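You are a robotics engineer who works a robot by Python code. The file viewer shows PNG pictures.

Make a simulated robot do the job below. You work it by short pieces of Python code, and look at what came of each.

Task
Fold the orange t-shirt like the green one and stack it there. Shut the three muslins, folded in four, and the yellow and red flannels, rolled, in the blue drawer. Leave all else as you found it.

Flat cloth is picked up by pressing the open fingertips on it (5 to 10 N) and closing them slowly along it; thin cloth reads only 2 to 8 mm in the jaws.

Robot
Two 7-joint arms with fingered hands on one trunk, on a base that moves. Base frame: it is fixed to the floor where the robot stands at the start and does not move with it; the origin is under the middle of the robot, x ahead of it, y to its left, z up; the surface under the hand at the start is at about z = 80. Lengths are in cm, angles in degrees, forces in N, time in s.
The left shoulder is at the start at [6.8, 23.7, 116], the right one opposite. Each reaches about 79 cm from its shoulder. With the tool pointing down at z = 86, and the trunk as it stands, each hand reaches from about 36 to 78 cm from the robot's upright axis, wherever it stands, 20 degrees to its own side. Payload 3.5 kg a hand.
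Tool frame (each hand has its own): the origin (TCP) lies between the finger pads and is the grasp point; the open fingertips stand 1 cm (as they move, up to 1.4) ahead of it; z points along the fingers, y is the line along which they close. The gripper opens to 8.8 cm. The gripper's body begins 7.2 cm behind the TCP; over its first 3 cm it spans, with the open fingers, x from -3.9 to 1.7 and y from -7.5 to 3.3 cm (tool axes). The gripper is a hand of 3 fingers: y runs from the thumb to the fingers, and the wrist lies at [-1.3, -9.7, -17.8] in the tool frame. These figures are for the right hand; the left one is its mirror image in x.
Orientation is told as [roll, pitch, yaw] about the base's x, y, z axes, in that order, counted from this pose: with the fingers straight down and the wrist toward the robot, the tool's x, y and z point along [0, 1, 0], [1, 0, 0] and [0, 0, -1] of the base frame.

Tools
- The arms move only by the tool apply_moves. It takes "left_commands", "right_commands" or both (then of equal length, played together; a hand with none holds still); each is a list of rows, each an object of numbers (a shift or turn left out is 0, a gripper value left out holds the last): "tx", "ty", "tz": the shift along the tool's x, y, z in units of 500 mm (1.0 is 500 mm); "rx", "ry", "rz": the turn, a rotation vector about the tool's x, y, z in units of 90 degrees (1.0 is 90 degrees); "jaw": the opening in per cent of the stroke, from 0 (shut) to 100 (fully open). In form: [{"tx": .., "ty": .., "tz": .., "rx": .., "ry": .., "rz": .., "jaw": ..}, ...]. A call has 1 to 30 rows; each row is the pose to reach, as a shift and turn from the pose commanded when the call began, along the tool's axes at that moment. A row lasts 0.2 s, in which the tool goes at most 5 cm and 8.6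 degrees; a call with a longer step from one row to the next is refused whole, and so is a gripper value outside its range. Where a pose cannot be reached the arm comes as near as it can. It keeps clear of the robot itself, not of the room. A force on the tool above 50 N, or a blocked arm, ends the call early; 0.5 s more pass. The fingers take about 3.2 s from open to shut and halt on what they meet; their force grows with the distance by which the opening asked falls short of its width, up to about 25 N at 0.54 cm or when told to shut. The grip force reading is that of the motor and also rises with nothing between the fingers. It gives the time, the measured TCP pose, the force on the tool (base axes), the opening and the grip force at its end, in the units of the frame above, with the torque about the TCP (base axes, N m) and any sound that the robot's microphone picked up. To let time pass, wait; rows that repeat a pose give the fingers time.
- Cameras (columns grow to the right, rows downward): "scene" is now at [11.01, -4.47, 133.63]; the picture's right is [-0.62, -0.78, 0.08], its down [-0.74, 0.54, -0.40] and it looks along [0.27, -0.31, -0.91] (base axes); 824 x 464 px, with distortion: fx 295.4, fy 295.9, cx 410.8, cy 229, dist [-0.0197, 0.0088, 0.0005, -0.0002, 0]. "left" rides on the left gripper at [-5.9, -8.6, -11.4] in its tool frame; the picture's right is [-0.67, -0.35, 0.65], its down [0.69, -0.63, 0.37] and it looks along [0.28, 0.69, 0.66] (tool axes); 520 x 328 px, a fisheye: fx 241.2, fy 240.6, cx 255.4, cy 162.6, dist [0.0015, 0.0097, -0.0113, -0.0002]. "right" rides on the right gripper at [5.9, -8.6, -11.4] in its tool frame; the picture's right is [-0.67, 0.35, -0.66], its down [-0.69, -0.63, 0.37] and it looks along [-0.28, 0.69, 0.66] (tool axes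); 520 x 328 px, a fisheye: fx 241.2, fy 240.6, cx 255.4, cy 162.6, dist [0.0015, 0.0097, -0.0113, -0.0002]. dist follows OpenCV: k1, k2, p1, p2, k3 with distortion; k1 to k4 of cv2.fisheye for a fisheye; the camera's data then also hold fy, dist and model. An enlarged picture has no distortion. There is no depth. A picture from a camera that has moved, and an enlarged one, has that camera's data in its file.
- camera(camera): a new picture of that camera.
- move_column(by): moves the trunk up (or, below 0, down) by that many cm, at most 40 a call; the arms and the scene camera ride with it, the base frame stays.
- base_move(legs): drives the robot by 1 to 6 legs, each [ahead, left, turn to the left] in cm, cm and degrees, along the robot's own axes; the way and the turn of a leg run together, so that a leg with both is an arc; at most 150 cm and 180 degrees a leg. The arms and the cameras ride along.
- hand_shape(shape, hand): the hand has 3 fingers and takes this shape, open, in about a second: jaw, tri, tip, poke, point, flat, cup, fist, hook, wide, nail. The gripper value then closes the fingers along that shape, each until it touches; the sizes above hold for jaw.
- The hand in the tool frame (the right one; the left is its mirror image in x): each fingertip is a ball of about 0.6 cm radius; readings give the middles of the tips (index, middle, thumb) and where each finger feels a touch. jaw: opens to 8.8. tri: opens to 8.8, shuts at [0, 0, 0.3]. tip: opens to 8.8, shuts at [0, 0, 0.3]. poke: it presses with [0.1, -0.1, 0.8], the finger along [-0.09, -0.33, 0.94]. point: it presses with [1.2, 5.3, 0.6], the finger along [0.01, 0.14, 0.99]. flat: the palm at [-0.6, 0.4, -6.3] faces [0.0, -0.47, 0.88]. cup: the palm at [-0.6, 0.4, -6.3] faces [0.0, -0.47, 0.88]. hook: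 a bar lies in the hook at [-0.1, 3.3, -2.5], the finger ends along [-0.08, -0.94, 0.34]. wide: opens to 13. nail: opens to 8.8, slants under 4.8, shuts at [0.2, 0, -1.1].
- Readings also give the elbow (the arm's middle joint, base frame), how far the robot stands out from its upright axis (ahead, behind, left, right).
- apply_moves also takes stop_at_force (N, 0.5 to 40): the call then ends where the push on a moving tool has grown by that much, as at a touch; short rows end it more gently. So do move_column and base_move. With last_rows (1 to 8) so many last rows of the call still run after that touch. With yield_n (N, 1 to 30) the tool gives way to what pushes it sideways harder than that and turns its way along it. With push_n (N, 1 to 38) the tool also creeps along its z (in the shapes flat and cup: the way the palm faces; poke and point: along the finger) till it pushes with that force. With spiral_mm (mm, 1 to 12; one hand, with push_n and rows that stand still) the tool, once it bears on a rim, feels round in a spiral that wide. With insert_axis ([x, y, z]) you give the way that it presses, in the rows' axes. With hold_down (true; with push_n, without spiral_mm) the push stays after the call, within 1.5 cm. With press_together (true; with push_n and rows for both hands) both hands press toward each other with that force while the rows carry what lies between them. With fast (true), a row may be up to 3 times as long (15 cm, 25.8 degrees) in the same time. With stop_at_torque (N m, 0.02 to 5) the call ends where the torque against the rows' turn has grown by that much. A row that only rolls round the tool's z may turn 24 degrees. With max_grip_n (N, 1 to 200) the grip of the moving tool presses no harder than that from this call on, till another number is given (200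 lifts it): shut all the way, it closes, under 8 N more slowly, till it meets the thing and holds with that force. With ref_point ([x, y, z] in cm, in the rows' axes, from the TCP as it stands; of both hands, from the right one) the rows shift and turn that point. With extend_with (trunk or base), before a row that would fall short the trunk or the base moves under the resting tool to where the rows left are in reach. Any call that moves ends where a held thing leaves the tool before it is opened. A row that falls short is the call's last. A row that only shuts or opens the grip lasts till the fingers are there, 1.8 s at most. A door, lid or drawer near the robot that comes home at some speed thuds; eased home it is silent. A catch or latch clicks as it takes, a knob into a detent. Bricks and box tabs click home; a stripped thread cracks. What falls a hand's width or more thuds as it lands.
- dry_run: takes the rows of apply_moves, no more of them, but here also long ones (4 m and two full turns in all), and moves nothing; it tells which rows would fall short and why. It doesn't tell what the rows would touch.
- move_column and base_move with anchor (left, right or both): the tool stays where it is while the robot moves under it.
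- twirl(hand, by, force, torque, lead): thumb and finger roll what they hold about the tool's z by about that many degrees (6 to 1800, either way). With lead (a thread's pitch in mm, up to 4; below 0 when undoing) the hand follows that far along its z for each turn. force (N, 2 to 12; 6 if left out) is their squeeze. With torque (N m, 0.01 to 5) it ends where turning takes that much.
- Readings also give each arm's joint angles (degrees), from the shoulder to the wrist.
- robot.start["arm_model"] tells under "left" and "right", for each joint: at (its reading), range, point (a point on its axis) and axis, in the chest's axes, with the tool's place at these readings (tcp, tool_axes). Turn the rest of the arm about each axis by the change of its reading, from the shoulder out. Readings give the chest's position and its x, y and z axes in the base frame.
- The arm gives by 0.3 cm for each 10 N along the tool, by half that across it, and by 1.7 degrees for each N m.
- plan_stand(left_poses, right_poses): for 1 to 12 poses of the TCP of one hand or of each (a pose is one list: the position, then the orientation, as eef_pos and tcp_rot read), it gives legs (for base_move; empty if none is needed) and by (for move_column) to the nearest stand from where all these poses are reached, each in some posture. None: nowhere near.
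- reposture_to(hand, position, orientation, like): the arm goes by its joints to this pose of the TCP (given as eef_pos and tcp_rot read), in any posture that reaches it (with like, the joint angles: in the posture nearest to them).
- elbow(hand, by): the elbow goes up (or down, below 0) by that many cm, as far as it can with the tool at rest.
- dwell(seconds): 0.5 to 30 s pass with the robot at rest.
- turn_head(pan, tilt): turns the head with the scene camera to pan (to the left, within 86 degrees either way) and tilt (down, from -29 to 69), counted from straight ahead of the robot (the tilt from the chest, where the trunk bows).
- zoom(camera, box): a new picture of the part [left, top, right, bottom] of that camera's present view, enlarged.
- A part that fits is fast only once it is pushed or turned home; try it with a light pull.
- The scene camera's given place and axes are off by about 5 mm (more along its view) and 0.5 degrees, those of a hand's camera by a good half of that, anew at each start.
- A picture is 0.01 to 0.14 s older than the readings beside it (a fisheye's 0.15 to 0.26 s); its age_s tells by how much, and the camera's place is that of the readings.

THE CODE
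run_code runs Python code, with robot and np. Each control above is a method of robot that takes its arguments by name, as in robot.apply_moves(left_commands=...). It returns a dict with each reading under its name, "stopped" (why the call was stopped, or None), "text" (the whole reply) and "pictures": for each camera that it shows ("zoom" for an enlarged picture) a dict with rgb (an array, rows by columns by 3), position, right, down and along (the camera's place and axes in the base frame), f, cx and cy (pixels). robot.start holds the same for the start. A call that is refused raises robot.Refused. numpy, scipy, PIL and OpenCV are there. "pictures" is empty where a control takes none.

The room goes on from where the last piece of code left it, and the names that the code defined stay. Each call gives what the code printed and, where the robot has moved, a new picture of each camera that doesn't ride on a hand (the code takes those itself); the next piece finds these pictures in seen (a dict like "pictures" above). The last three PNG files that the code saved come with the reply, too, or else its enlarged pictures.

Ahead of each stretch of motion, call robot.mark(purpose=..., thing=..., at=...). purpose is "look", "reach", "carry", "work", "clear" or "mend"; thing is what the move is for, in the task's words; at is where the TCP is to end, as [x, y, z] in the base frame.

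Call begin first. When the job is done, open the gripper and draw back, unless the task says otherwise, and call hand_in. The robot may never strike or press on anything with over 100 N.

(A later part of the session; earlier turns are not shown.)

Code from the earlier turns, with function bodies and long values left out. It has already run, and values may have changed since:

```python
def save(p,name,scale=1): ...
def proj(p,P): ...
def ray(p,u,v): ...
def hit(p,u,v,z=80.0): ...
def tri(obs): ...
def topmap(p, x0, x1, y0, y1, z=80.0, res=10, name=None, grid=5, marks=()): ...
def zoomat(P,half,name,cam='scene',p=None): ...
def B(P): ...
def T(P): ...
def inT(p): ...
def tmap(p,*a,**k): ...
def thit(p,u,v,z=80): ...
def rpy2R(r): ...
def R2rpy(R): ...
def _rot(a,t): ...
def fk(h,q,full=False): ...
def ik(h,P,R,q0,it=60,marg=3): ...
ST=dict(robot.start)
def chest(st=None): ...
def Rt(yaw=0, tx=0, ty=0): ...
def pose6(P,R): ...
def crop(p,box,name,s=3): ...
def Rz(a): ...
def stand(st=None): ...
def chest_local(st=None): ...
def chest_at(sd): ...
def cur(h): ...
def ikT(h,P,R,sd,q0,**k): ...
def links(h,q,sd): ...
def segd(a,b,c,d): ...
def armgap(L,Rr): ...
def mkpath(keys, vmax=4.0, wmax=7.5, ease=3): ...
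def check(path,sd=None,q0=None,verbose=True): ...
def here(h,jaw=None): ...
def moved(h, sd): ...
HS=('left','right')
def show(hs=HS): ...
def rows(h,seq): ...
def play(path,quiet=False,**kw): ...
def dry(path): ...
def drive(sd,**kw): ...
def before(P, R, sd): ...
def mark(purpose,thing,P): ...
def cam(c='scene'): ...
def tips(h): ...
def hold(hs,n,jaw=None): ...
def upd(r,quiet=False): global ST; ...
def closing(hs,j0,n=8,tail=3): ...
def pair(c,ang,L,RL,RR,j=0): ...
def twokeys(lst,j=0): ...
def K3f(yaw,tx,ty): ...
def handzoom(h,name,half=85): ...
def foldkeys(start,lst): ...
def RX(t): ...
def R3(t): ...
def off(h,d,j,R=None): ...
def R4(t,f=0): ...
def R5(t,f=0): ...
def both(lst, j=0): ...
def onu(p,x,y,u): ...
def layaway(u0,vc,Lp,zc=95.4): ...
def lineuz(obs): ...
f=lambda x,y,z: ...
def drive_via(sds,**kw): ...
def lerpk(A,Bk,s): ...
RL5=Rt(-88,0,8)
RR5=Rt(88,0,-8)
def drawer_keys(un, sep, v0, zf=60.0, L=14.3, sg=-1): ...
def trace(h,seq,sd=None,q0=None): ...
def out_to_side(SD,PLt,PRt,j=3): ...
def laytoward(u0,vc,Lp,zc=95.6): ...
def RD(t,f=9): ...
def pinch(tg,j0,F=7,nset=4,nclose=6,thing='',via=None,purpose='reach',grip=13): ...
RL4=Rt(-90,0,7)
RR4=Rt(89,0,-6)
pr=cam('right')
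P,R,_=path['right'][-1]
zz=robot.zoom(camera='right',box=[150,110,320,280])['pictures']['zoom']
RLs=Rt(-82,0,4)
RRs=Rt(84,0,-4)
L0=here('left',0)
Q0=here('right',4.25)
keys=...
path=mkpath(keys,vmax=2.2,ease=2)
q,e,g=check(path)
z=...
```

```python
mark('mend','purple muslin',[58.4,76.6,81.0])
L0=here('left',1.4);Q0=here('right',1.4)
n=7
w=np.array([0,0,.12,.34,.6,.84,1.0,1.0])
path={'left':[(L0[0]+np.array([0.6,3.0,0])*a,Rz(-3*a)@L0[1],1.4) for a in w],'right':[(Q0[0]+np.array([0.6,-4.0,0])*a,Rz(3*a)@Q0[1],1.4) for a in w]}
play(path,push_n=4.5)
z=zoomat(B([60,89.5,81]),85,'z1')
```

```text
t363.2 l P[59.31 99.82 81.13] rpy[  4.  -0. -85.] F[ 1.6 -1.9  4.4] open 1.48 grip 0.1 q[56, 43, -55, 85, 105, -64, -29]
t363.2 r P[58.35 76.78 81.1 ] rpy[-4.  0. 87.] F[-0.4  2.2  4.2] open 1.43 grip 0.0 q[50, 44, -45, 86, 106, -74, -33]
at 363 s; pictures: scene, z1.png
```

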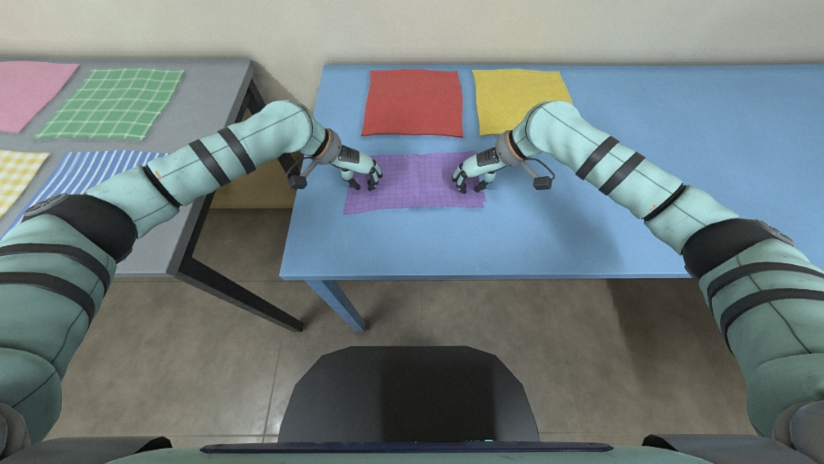

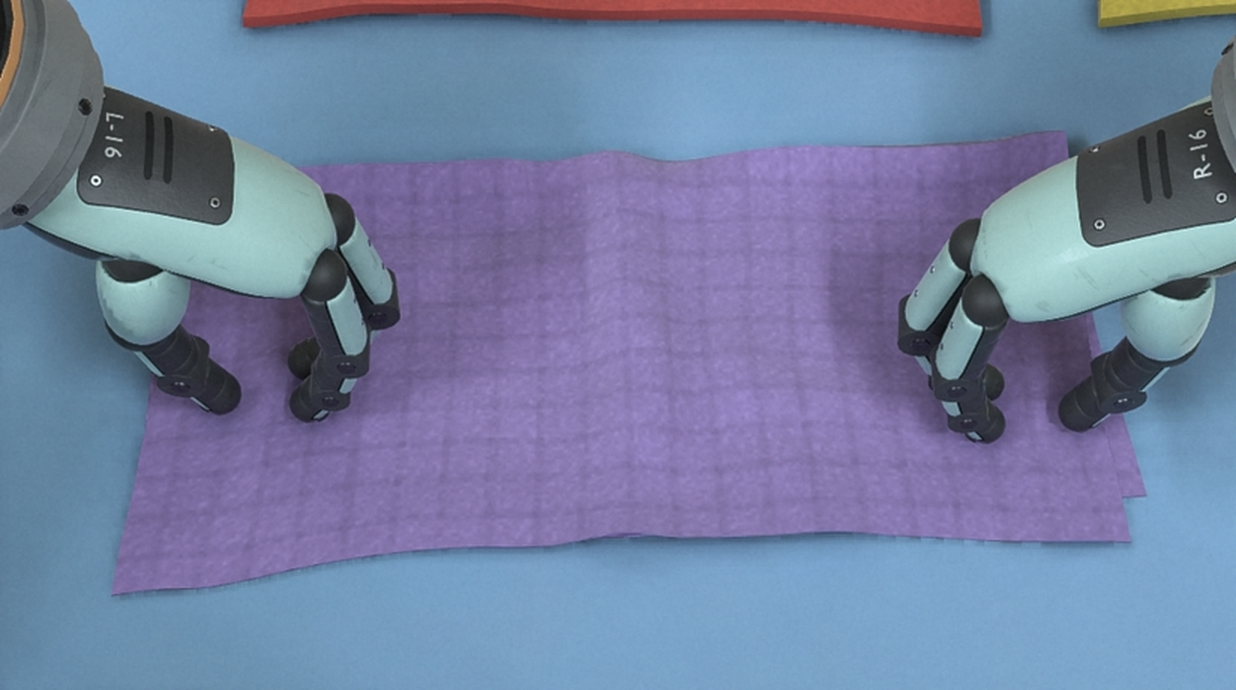

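```python
for n,(a,b) in dict(TL=(112,595),BR=(1145,496),TR=(1131,542),mid=(625,536),farM=(625,153),farR=(1065,131),farL=(310,165),L2=(152,380)).items():
    print(n,np.round(thit(z,a/1.5,b/1.5,80.25)+[0.7,-0.55,0],1))
```

```text
TL [ 52.4 103.8  80.2]
BR [55.6 73.3 80.2]
TR [54.  73.9 80.2]
mid [54.3 88.8 80.2]
farM [69.  88.6 80.2]
farR [69.8 74.1 80.2]
farL [68.6 98.9 80.2]
L2 [ 60.1 103.3  80.2]
at 363 s; pictures: none, as the robot has not moved
```

```python
RLp=Rt(-90,0,7);RRp=Rt(89,0,-6)
L0=here('left');Q0=here('right')
tg={'left':(np.array([66.8,88.7,81.25]),RLp),'right':(np.array([56.55,88.7,81.25]),RRp)}
J={'left':4.0,'right':4.7}
via={'left':[(L0[0]+[0.3,-0.3,1.8],L0[1],2.2),(np.array([65.6,94.0,83.8]),Rt(-88,0,6),3.6)],'right':[(Q0[0]+[-0.1,0.3,1.8],Q0[1],2.2),(np.array([56.8,83.0,83.8]),Rt(88,0,-6),4.0)]}
keys={h:[here(h)]+via[h]+[(tg[h][0]+[0,0,1.6],tg[h][1],J[h]),(tg[h][0],tg[h][1],J[h])] for h in tg}
path=mkpath(keys,vmax=2.2,ease=2)
q,e,g=check(path)
if e<.3 and g>0.8:
    mark('mend','purple muslin',tg['right'][0])
    play(path)
    mark('work','purple muslin',tg['right'][0])
    js={h:[J[h]]*3+list(np.linspace(J[h],0,9)[1:])+[0] for h in tg}
    r=play({h:[(*cur(h),j) for j in js[h]] for h in tg},push_n=7,max_grip_n=17)
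    for h in tg: print(h,ST[h+'_fingertips'])
    z=zoomat(B([58,89,81]),70,'z1')
    zz=robot.zoom(camera='right',box=[170,130,310,270])['pictures']['zoom'];save(zz,'hrz',1.5)
```

```text
N 10 err {'left': (np.float64(0.01), 8), 'right': (np.float64(0.01), 0)} gap 2.5 8 low 89.5 jump 6 {'left': [71.0, 17.0, -55.0, 45.0, 108.0, -67.0, -46.0], 'right': [55.0, 31.0, -51.0, 86.0, 93.0, -71.0, -21.0]}
t366.0 l P[66.73 88.55 81.08] rpy[  7.   0. -90.] F[2.9 0.1 4.5] open 4.0 grip 0.1 q[70, 17, -54, 48, 107, -68, -45]
t366.0 r P[56.52 88.65 81.11] rpy[-6. -0. 89.] F[-0.1 -0.4  2.9] open 4.55 grip 0.1 q[55, 32, -52, 87, 93, -70, -21]
t371.3 l P[66.79 88.57 81.05] rpy[  7.   0. -90.] F[-0.5  1.8  5.8] open 0.8 grip 16.9 q[71, 17, -54, 46, 107, -68, -46]
t371.3 r P[56.62 88.69 80.98] rpy[-6. -0. 89.] F[ 0.3 -1.3  8.5] open 0.75 grip 17.4 q[55, 31, -52, 86, 94, -70, -22]
left [[-0.53, 0.78, 0.2], [0.89, 0.87, 0.21], [-0.08, -0.45, 0.12]]
right [[0.52, 0.74, 0.19], [-0.86, 0.64, 0.17], [0.21, -0.52, 0.12]]
at 371 s; pictures: scene, z1.png, hrz.png
```

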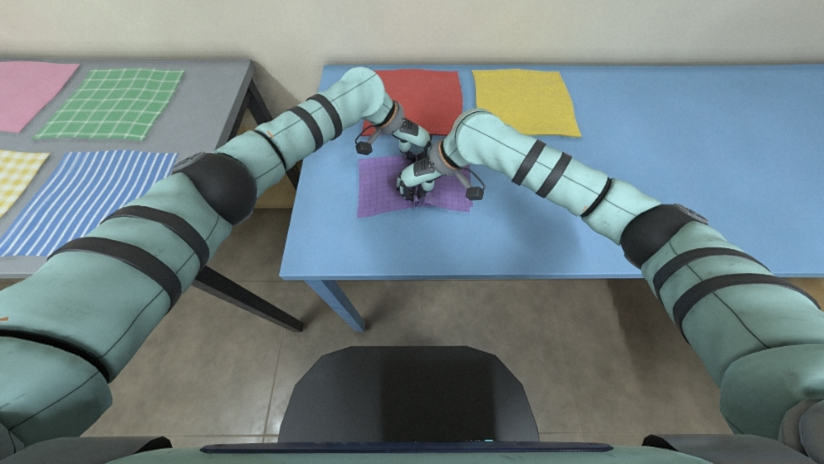

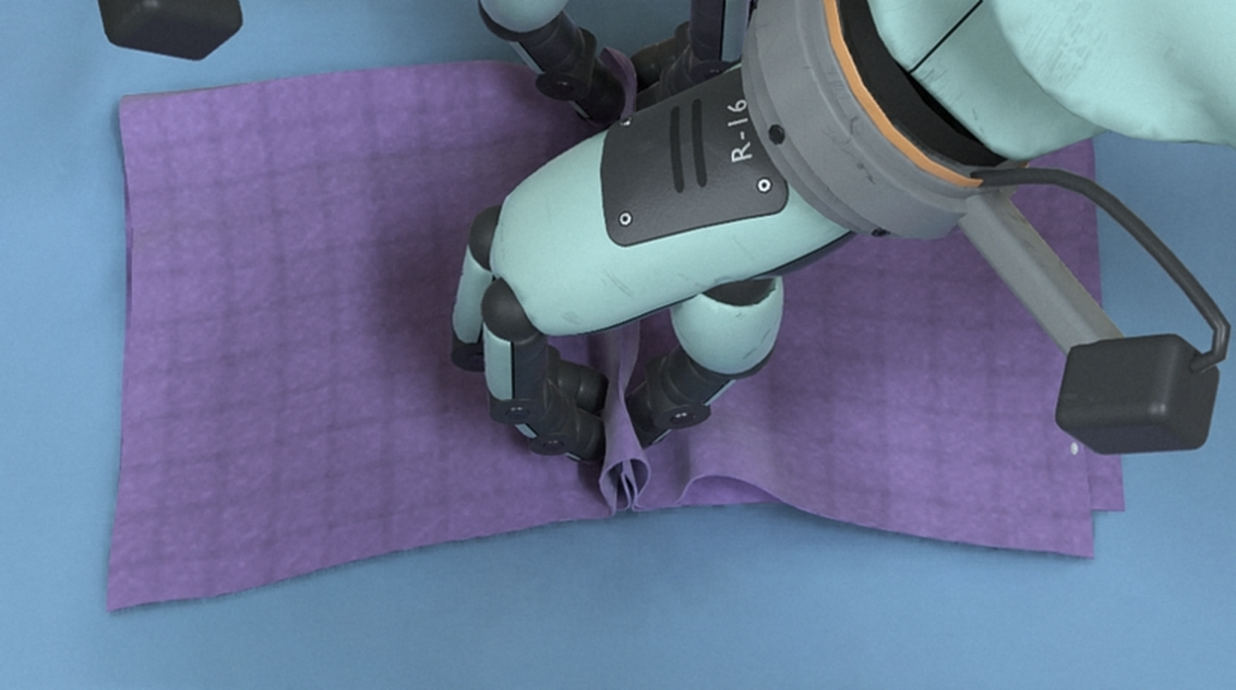

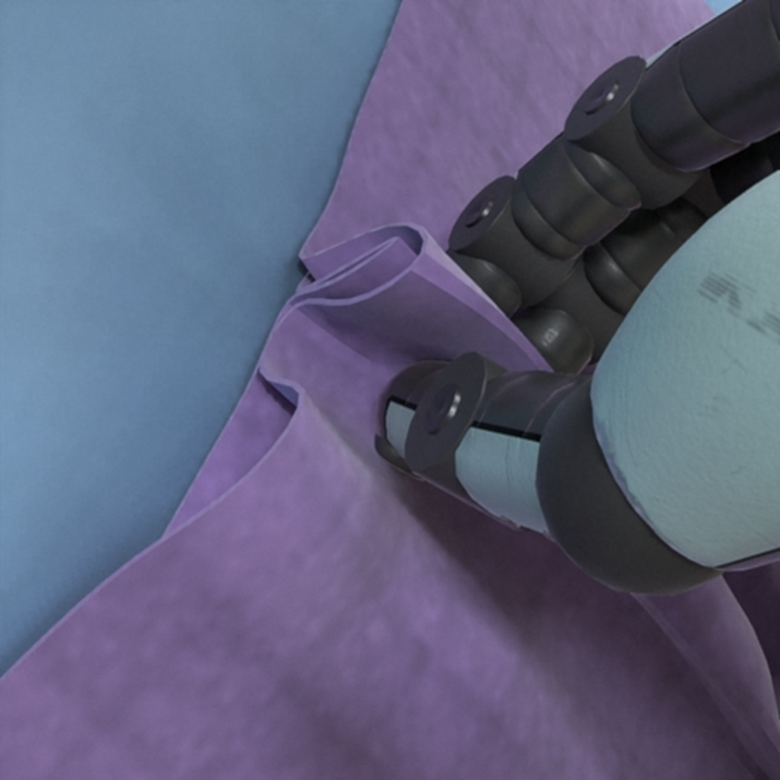

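```python
mark('work','purple muslin',[50,89.6,98.5])
L0=here('left',0);Q0=here('right',0)
keys={'left':[L0,(L0[0]+[-0.1,0,3],L0[1],0),(np.array([66.0,88.7,89.0]),RL5,0),(np.array([64.2,89.0,95.0]),RL5,0),(np.array([60.4,89.6,98.5]),RL5,0)],
      'right':[Q0,(Q0[0]+[-0.2,0,3],Q0[1],0),(np.array([55.5,88.7,89.0]),RR5,0),(np.array([53.7,89.0,95.0]),RR5,0),(np.array([49.9,89.6,98.5]),RR5,0)]}
path=mkpath(keys,vmax=2.0,ease=3)
q,e,g=check(path)
if e<.3 and g>0.8:
    play(path)
    for h in HS: print(h,ST[h+'_fingertips'])
    z=zoomat(B([52,89.5,92]),90,'z1')
    save(cam('right'),'hr',2);save(cam('left'),'hl',2)
```

```text
N 12 err {'left': (np.float64(0.02), 11), 'right': (np.float64(0.01), 11)} gap 2.4 0 low 90.0 jump 5 {'left': [79.0, 37.0, -55.0, 87.0, 110.0, -77.0, -8.0], 'right': [70.0, 43.0, -50.0, 115.0, 103.0, -82.0, 11.0]}
t374.2 l P[60.39 89.73 98.2 ] rpy[  8.  -0. -88.] F[-1.4  1.2 -0.8] open 0.53 grip 16.7 q[79, 38, -55, 88, 110, -76, -8]
t374.2 r P[49.96 89.58 98.16] rpy[-8.  0. 88.] F[ 2.9 -0.6 -1.6] open 0.62 grip 16.8 q[70, 44, -51, 115, 102, -81, 12]
left [[-0.41, 0.73, 0.31], [0.94, 0.7, 0.2], [-0.08, -0.45, 0.12]]
right [[0.37, 0.79, 0.25], [-0.86, 0.75, 0.2], [0.01, -0.35, 0.17]]
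at 376 s; pictures: scene, z1.png, hr.png, hl.png
```

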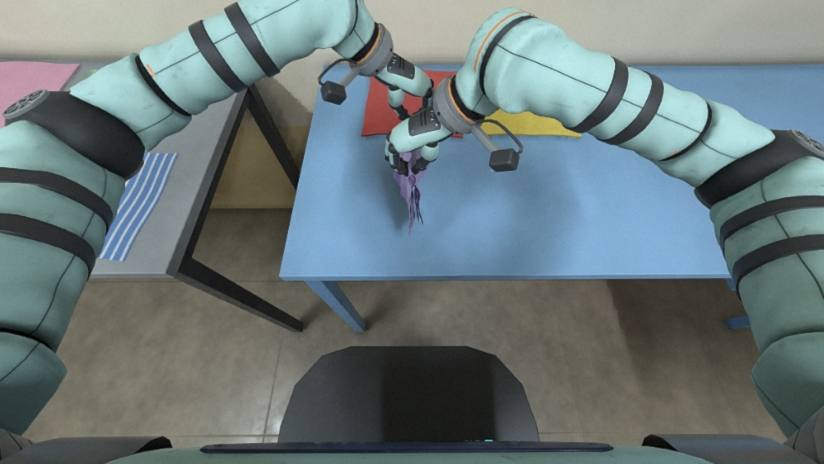

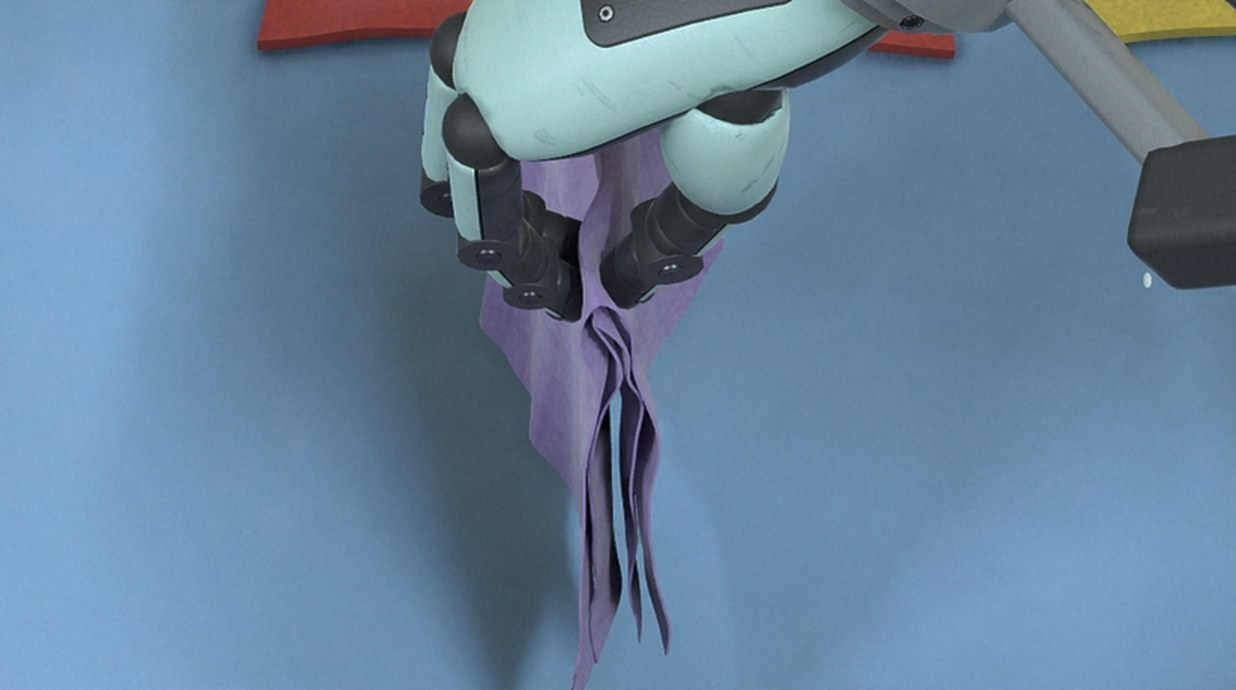

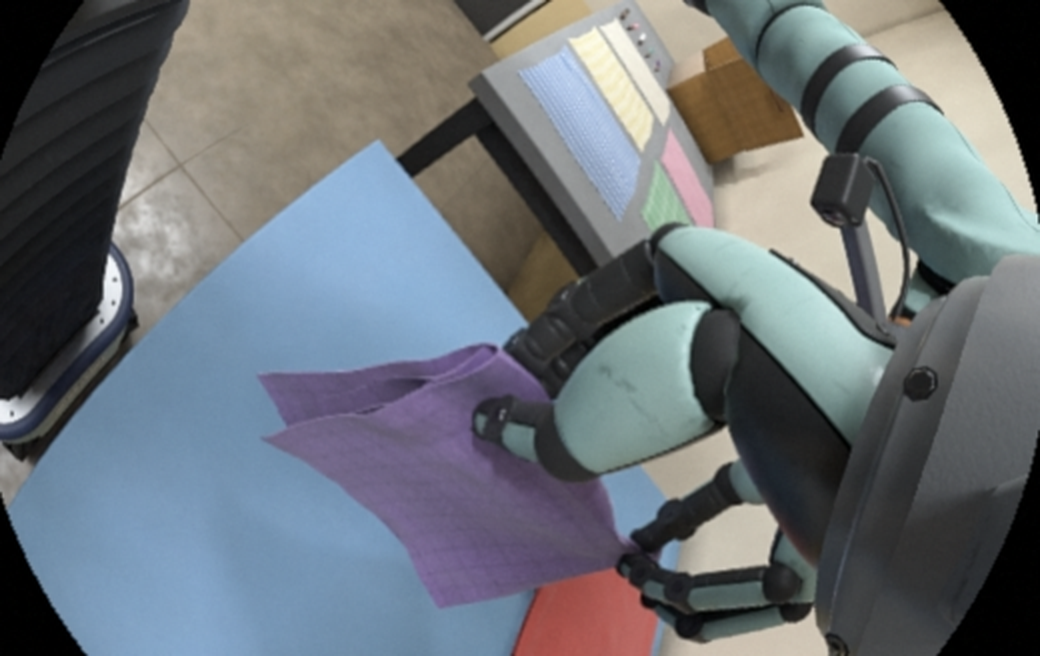

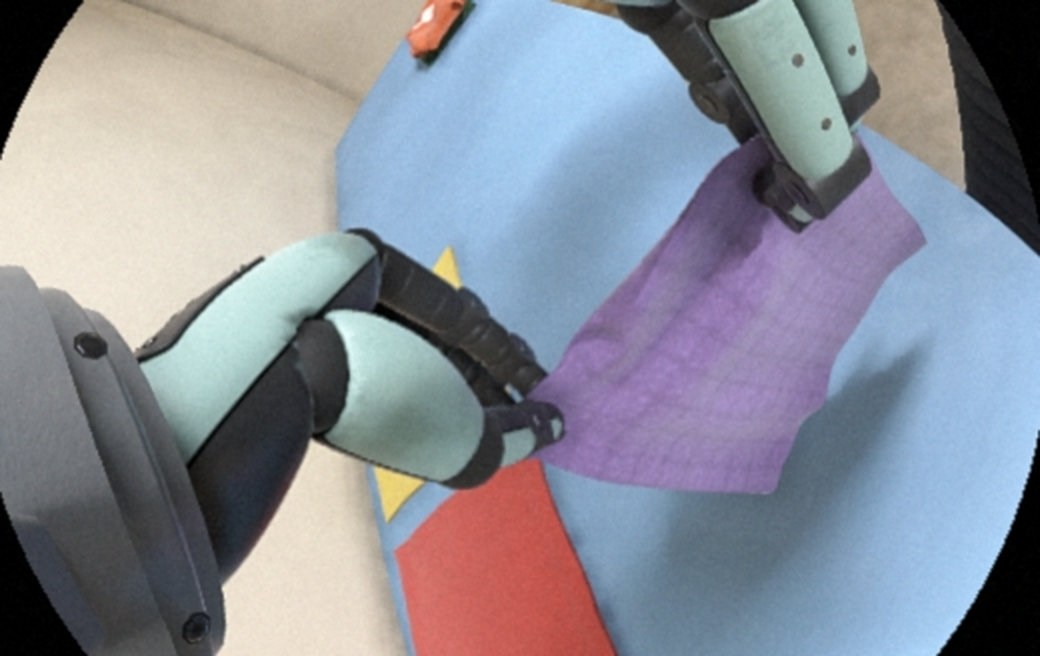

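```python
zz=robot.zoom(camera='left',box=[230,150,350,270])['pictures']['zoom'];save(zz,'hlz',1.4)
zz=robot.zoom(camera='right',box=[260,230,350,320])['pictures']['zoom'];save(zz,'hrz',1.4)
print(stand(),ST['stands out'],ST['head pan, tilt'])
```

```text
[ 7.33556638 90.75675548 -0.3       ] [57.0, 24.0, 40.0, 44.0] [-0.1, 54.9]
at 376 s; pictures: hlz.png, hrz.png
```

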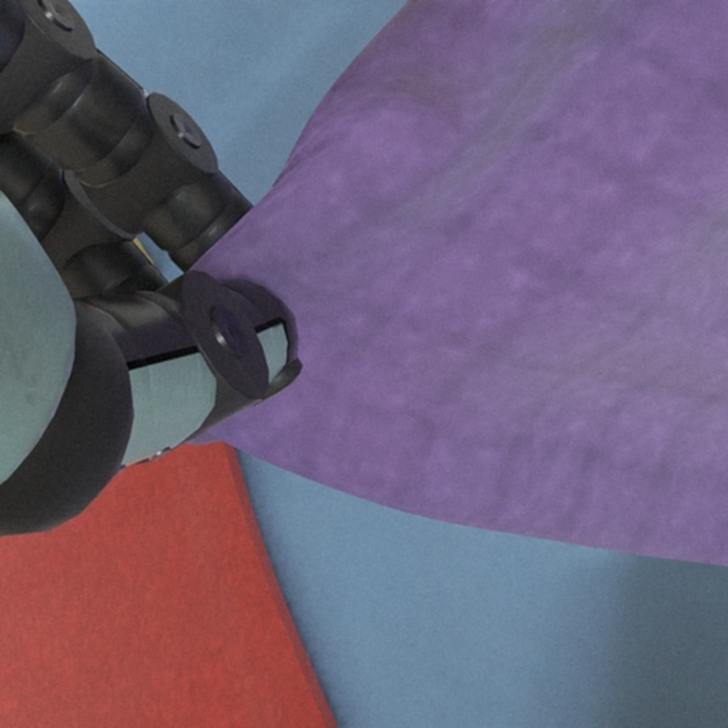

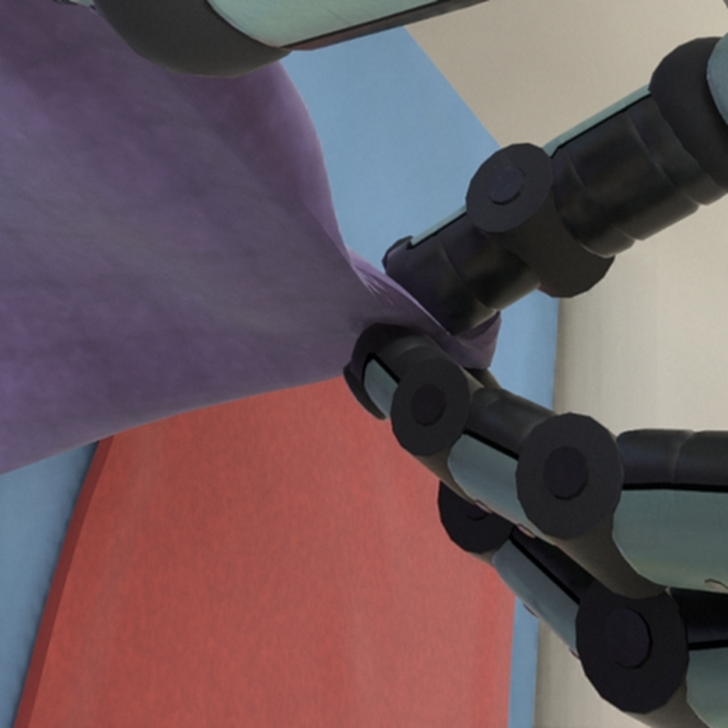

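```python
mark('carry','purple muslin',[21,-20,98])
drive_via([(-16,36,0),(-21.8,10,0),(-21.5,-18,0)])
show()
p=cam('scene');save(p,'sc',1.5)
tmap(p,0,50,-50,12,z=61.5,res=14,name='map')
```

```text
stand [-22.44 -18.79  -0.8 ] [57.0, 26.0, 40.0, 44.0]
t382.5 l P[ 30.6  -19.74  98.25] rpy[  8.  -0. -88.] F[-3.1  1.3 -0.2] open 0.53 grip 16.9 q[79, 38, -55, 88, 110, -76, -8]
t382.5 r P[ 20.15 -19.79  98.13] rpy[-8. -0. 88.] F[ 3.3  0.  -1.7] open 0.62 grip 16.5 q[70, 44, -51, 115, 102, -81, 12]
at 383 s; pictures: scene, sc.png, map.png
```

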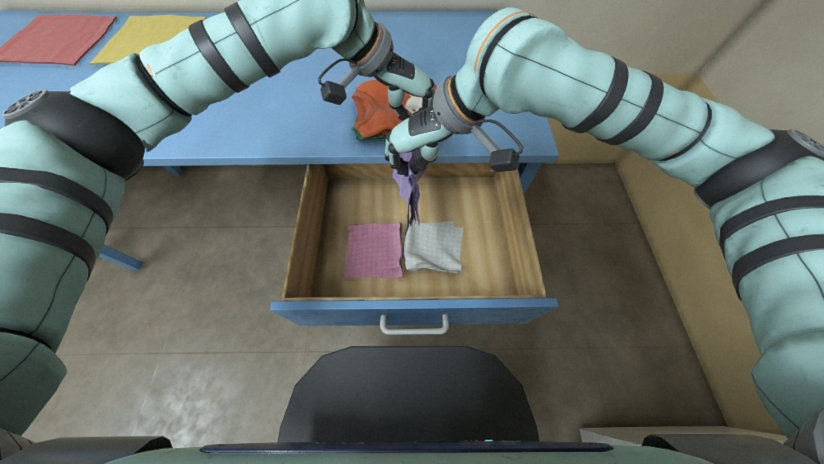

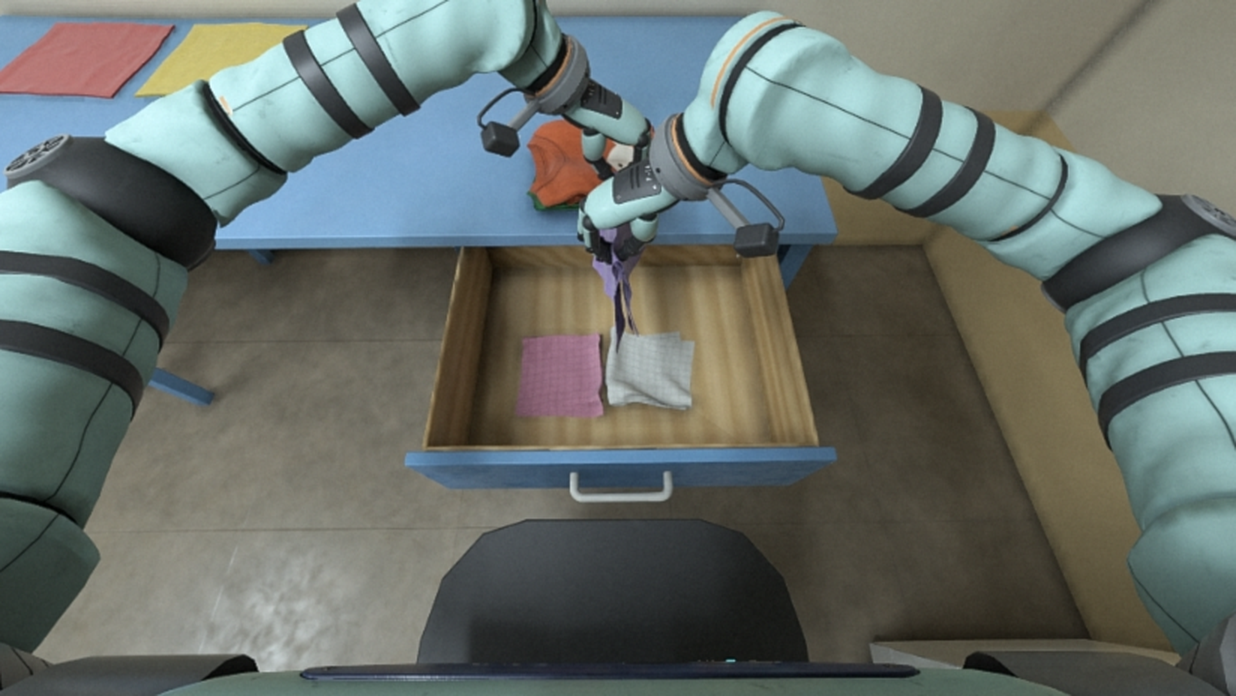

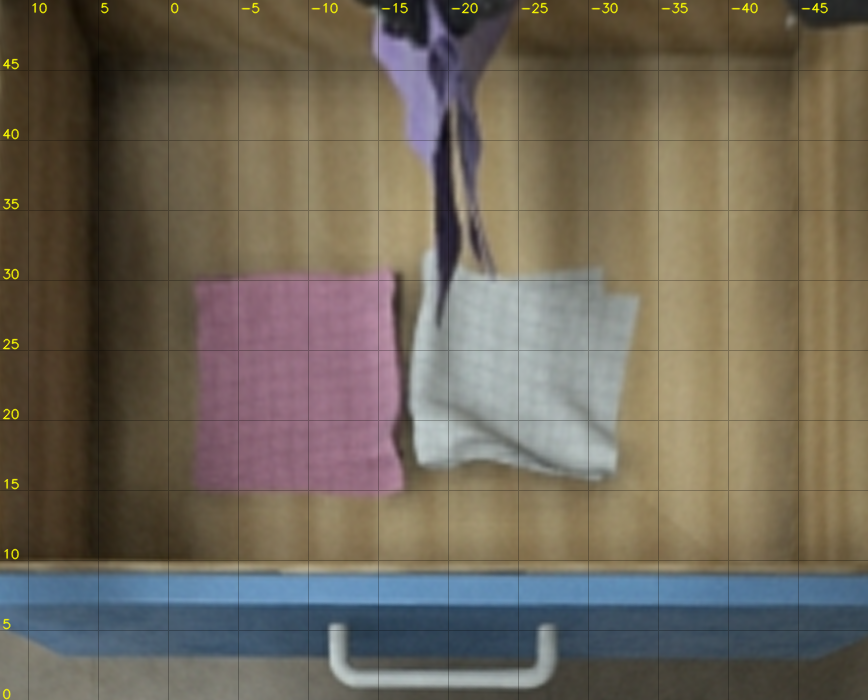

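```python
def RD(t,f=9): return {'left':RX(t*.2)@Rt(-86,0,f+1),'right':RX(-t*.2)@Rt(90,0,-f+1)}
sep=10.5
K=drawer_keys(18.4,sep,-2.0,zf=62.0,L=13.8,sg=-1)
keys={h:[here(h,0),(np.array([19.0+(sep if h=='left' else 0),-8.5,93.5]),RD(0)[h],0)]+K[h][:2] for h in HS}
pa=mkpath(keys,vmax=2.6,ease=4)
keys2={h:K[h][1:] for h in HS}
pb=mkpath(keys2,vmax=1.7,ease=2)
q,e,g=check(pa);q2,e2,g2=check(pb,q0=q)
full={h:pa[h]+pb[h] for h in HS}
dry(full)
trace('right',full['right'][::3],stand())
z=zoomat(B([23,-18,62]),75,'z1')
```

```text
N 15 err {'left': (np.float64(0.01), 14), 'right': (np.float64(0.01), 14)} gap 2.4 10 low 86.2 jump 4 {'left': [46.0, 51.0, -49.0, 88.0, 104.0, -61.0, -44.0], 'right': [62.0, 6.0, -67.0, 77.0, 70.0, -61.0, -0.0]}
N 14 err {'left': (np.float64(0.02), 0), 'right': (np.float64(0.02), 0)} gap 2.1 13 low 71.9 jump 4 {'left': [49.0, 18.0, -57.0, 53.0, 86.0, -47.0, -52.0], 'right': [47.0, 20.0, -72.0, 73.0, 71.0, -44.0, -26.0]}
dry: every row is in reach
left fingertips at the last pose, as now bent (base frame): [[25.4, -21.2, 63.2], [26.9, -21.3, 63.5], [25.9, -20.1, 63.5]]
right fingertips at the last pose, as now bent (base frame): [[15.3, -17.9, 63.3], [16.5, -18.2, 63.5], [15.5, -19.1, 63.5]]
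at 385 s; pictures: scene, z1.png
```

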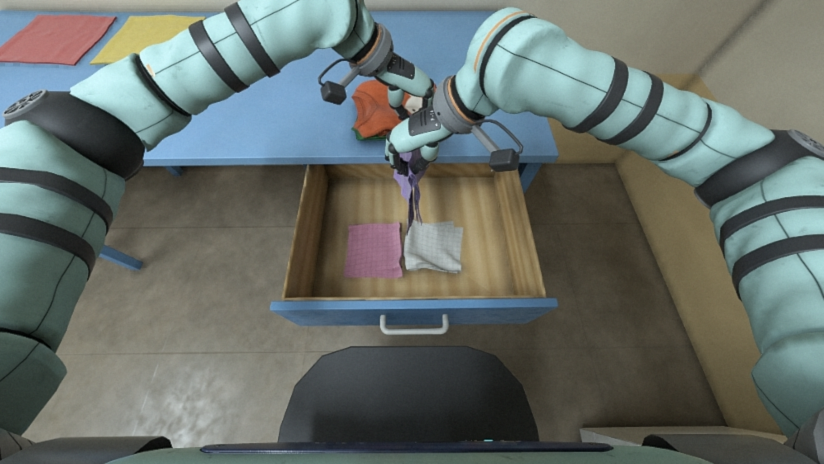

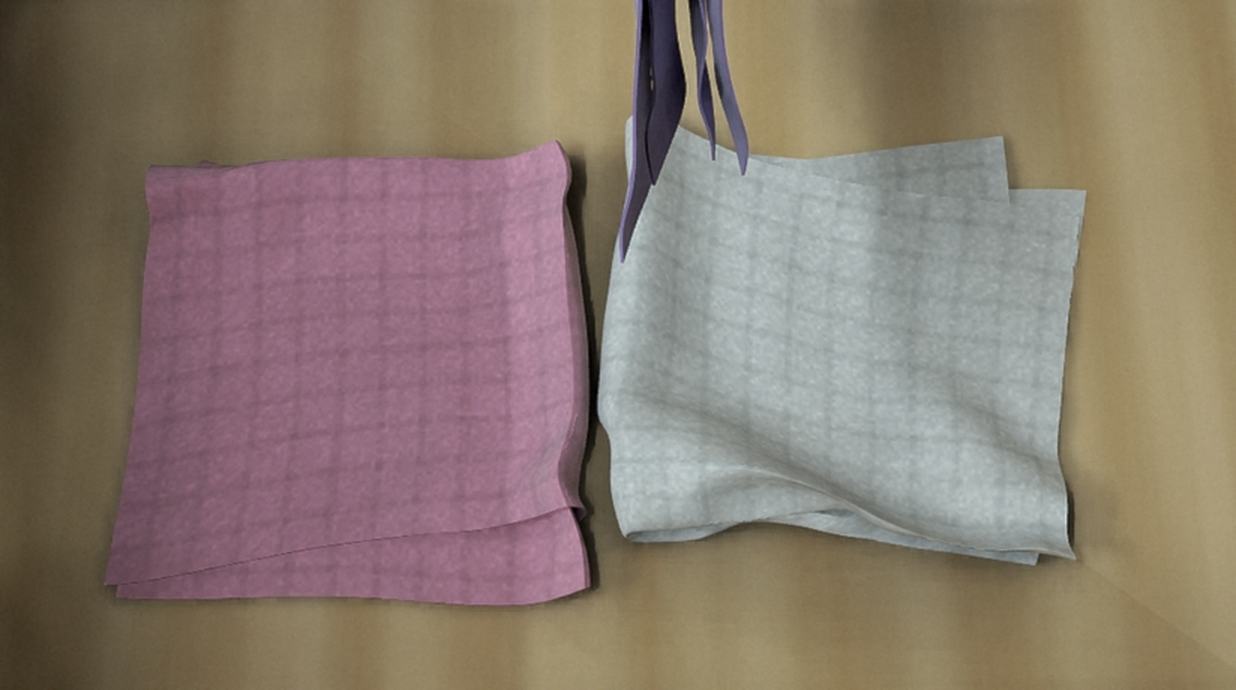

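```python
mark('carry','purple muslin',K['right'][-1][0])
K=drawer_keys(18.5,sep,-2.0,zf=62.0,L=13.8,sg=-1)
keys={h:[here(h,0),(np.array([19.0+(sep if h=='left' else 0),-8.5,93.5]),RD(0)[h],0)]+K[h][:2] for h in HS}
pa=mkpath(keys,vmax=2.6,ease=4)
pb=mkpath({h:K[h][1:] for h in HS},vmax=1.7,ease=2)
r=play({h:pa[h]+pb[h] for h in HS})
z=zoomat(B([23,-11,63]),70,'z1')
save(cam('right'),'hr',2);save(cam('left'),'hl',2)
```

```text
t391.4 l P[ 28.95 -15.88  63.54] rpy[ 10.   3. -86.] F[-1.   2.9  0.9] open 0.53 grip 17.4 q[48, 18, -57, 54, 86, -47, -51]
t391.4 r P[ 18.57 -15.96  63.57] rpy[-8.  3. 90.] F[ 3.5 -0.7 -1.5] open 0.62 grip 17.0 q[47, 20, -72, 74, 70, -44, -25]
at 391 s; pictures: scene, z1.png, hr.png, hl.png
```

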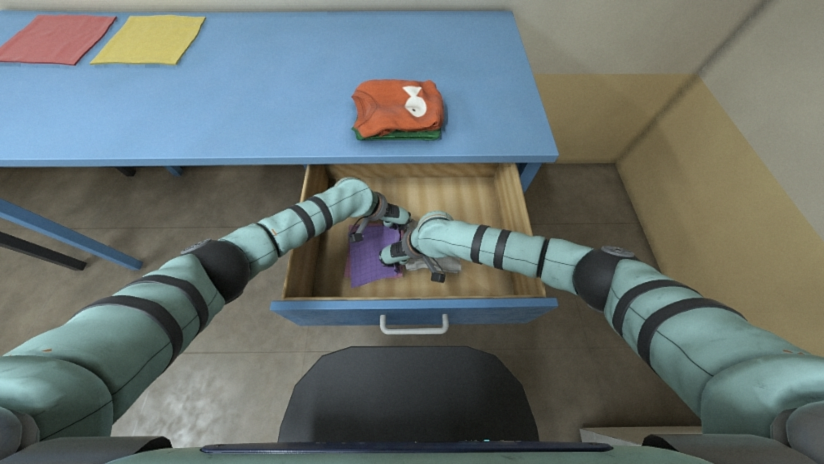

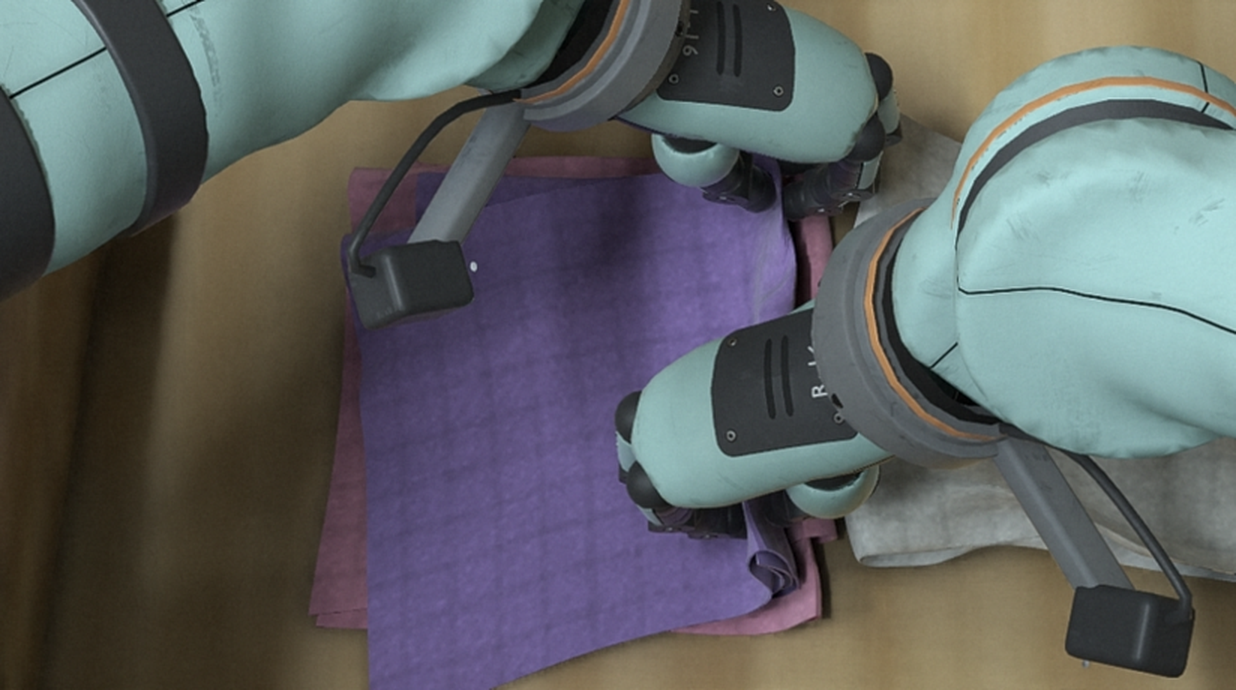

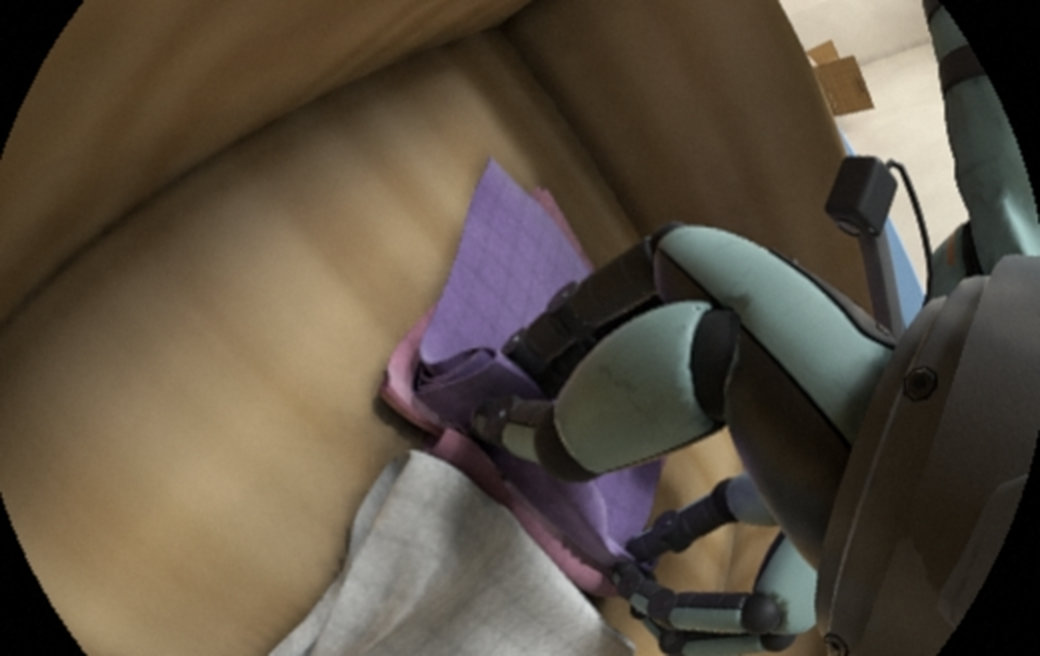

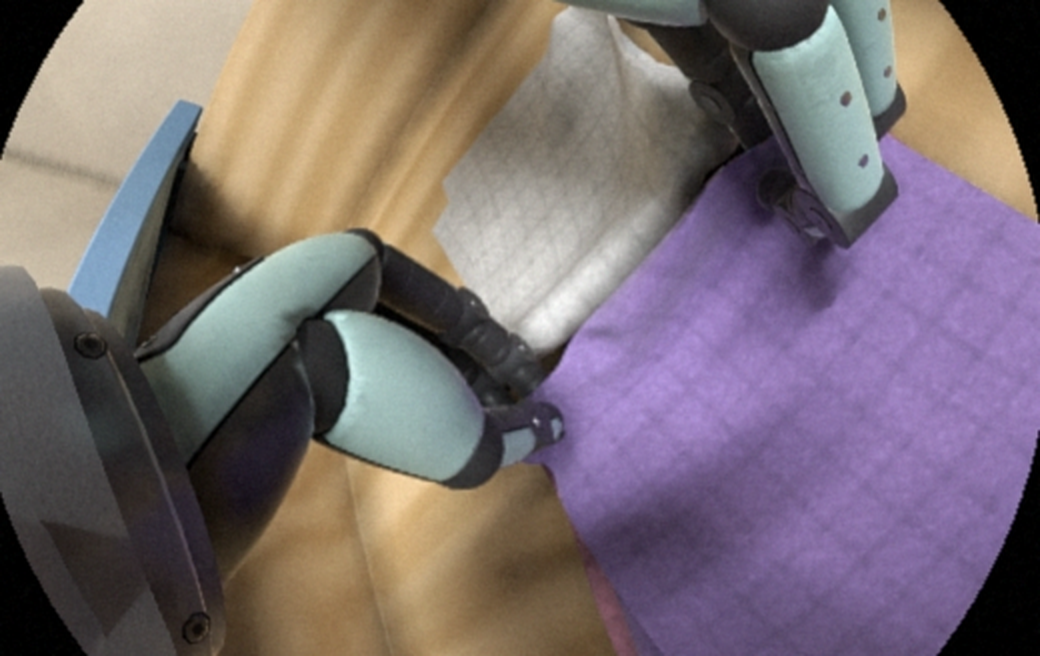

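```python
mark('clear','purple muslin',[18.6,-18.5,68])
st={h:here(h,0) for h in HS}
seq=[((0,-0.3,0),1.2),((0,-0.9,0.15),2.2),((0,-1.8,0.45),2.4),((0,-2.6,1.2),2.4),((0,-3.0,3.0),2.4),((0,-3.0,5.0),2.4)]
path={h:[off(h,d,j) for d,j in seq] for h in HS}
check(path)
play(path)
z=zoomat(B([23,-15,63]),80,'z1')
save(cam('right'),'hr',2);save(cam('left'),'hl',2)
print(np.round(R2rpy(RL4)),np.round(R2rpy(RR4)))
```

```text
N 6 err {'left': (np.float64(0.02), 2), 'right': (np.float64(0.02), 3)} gap 2.1 0 low 71.9 jump 6 {'left': [52.0, 19.0, -59.0, 63.0, 81.0, -52.0, -36.0], 'right': [49.0, 29.0, -71.0, 87.0, 72.0, -50.0, -19.0]}
t393.0 l P[ 28.97 -18.83  68.51] rpy[ 10.   3. -86.] F[ 1.2  0.4 -2.4] open 2.38 grip 0.0 q[52, 20, -58, 64, 81, -52, -36]
t393.0 r P[ 18.45 -18.96  68.65] rpy[-8.  3. 90.] F[ 0.5 -2.2 -1.9] open 2.35 grip 0.1 q[49, 30, -71, 88, 71, -50, -17]
[  7.   0. -90.] [-6.  0. 89.]
at 393 s; pictures: scene, z1.png, hr.png, hl.png
```

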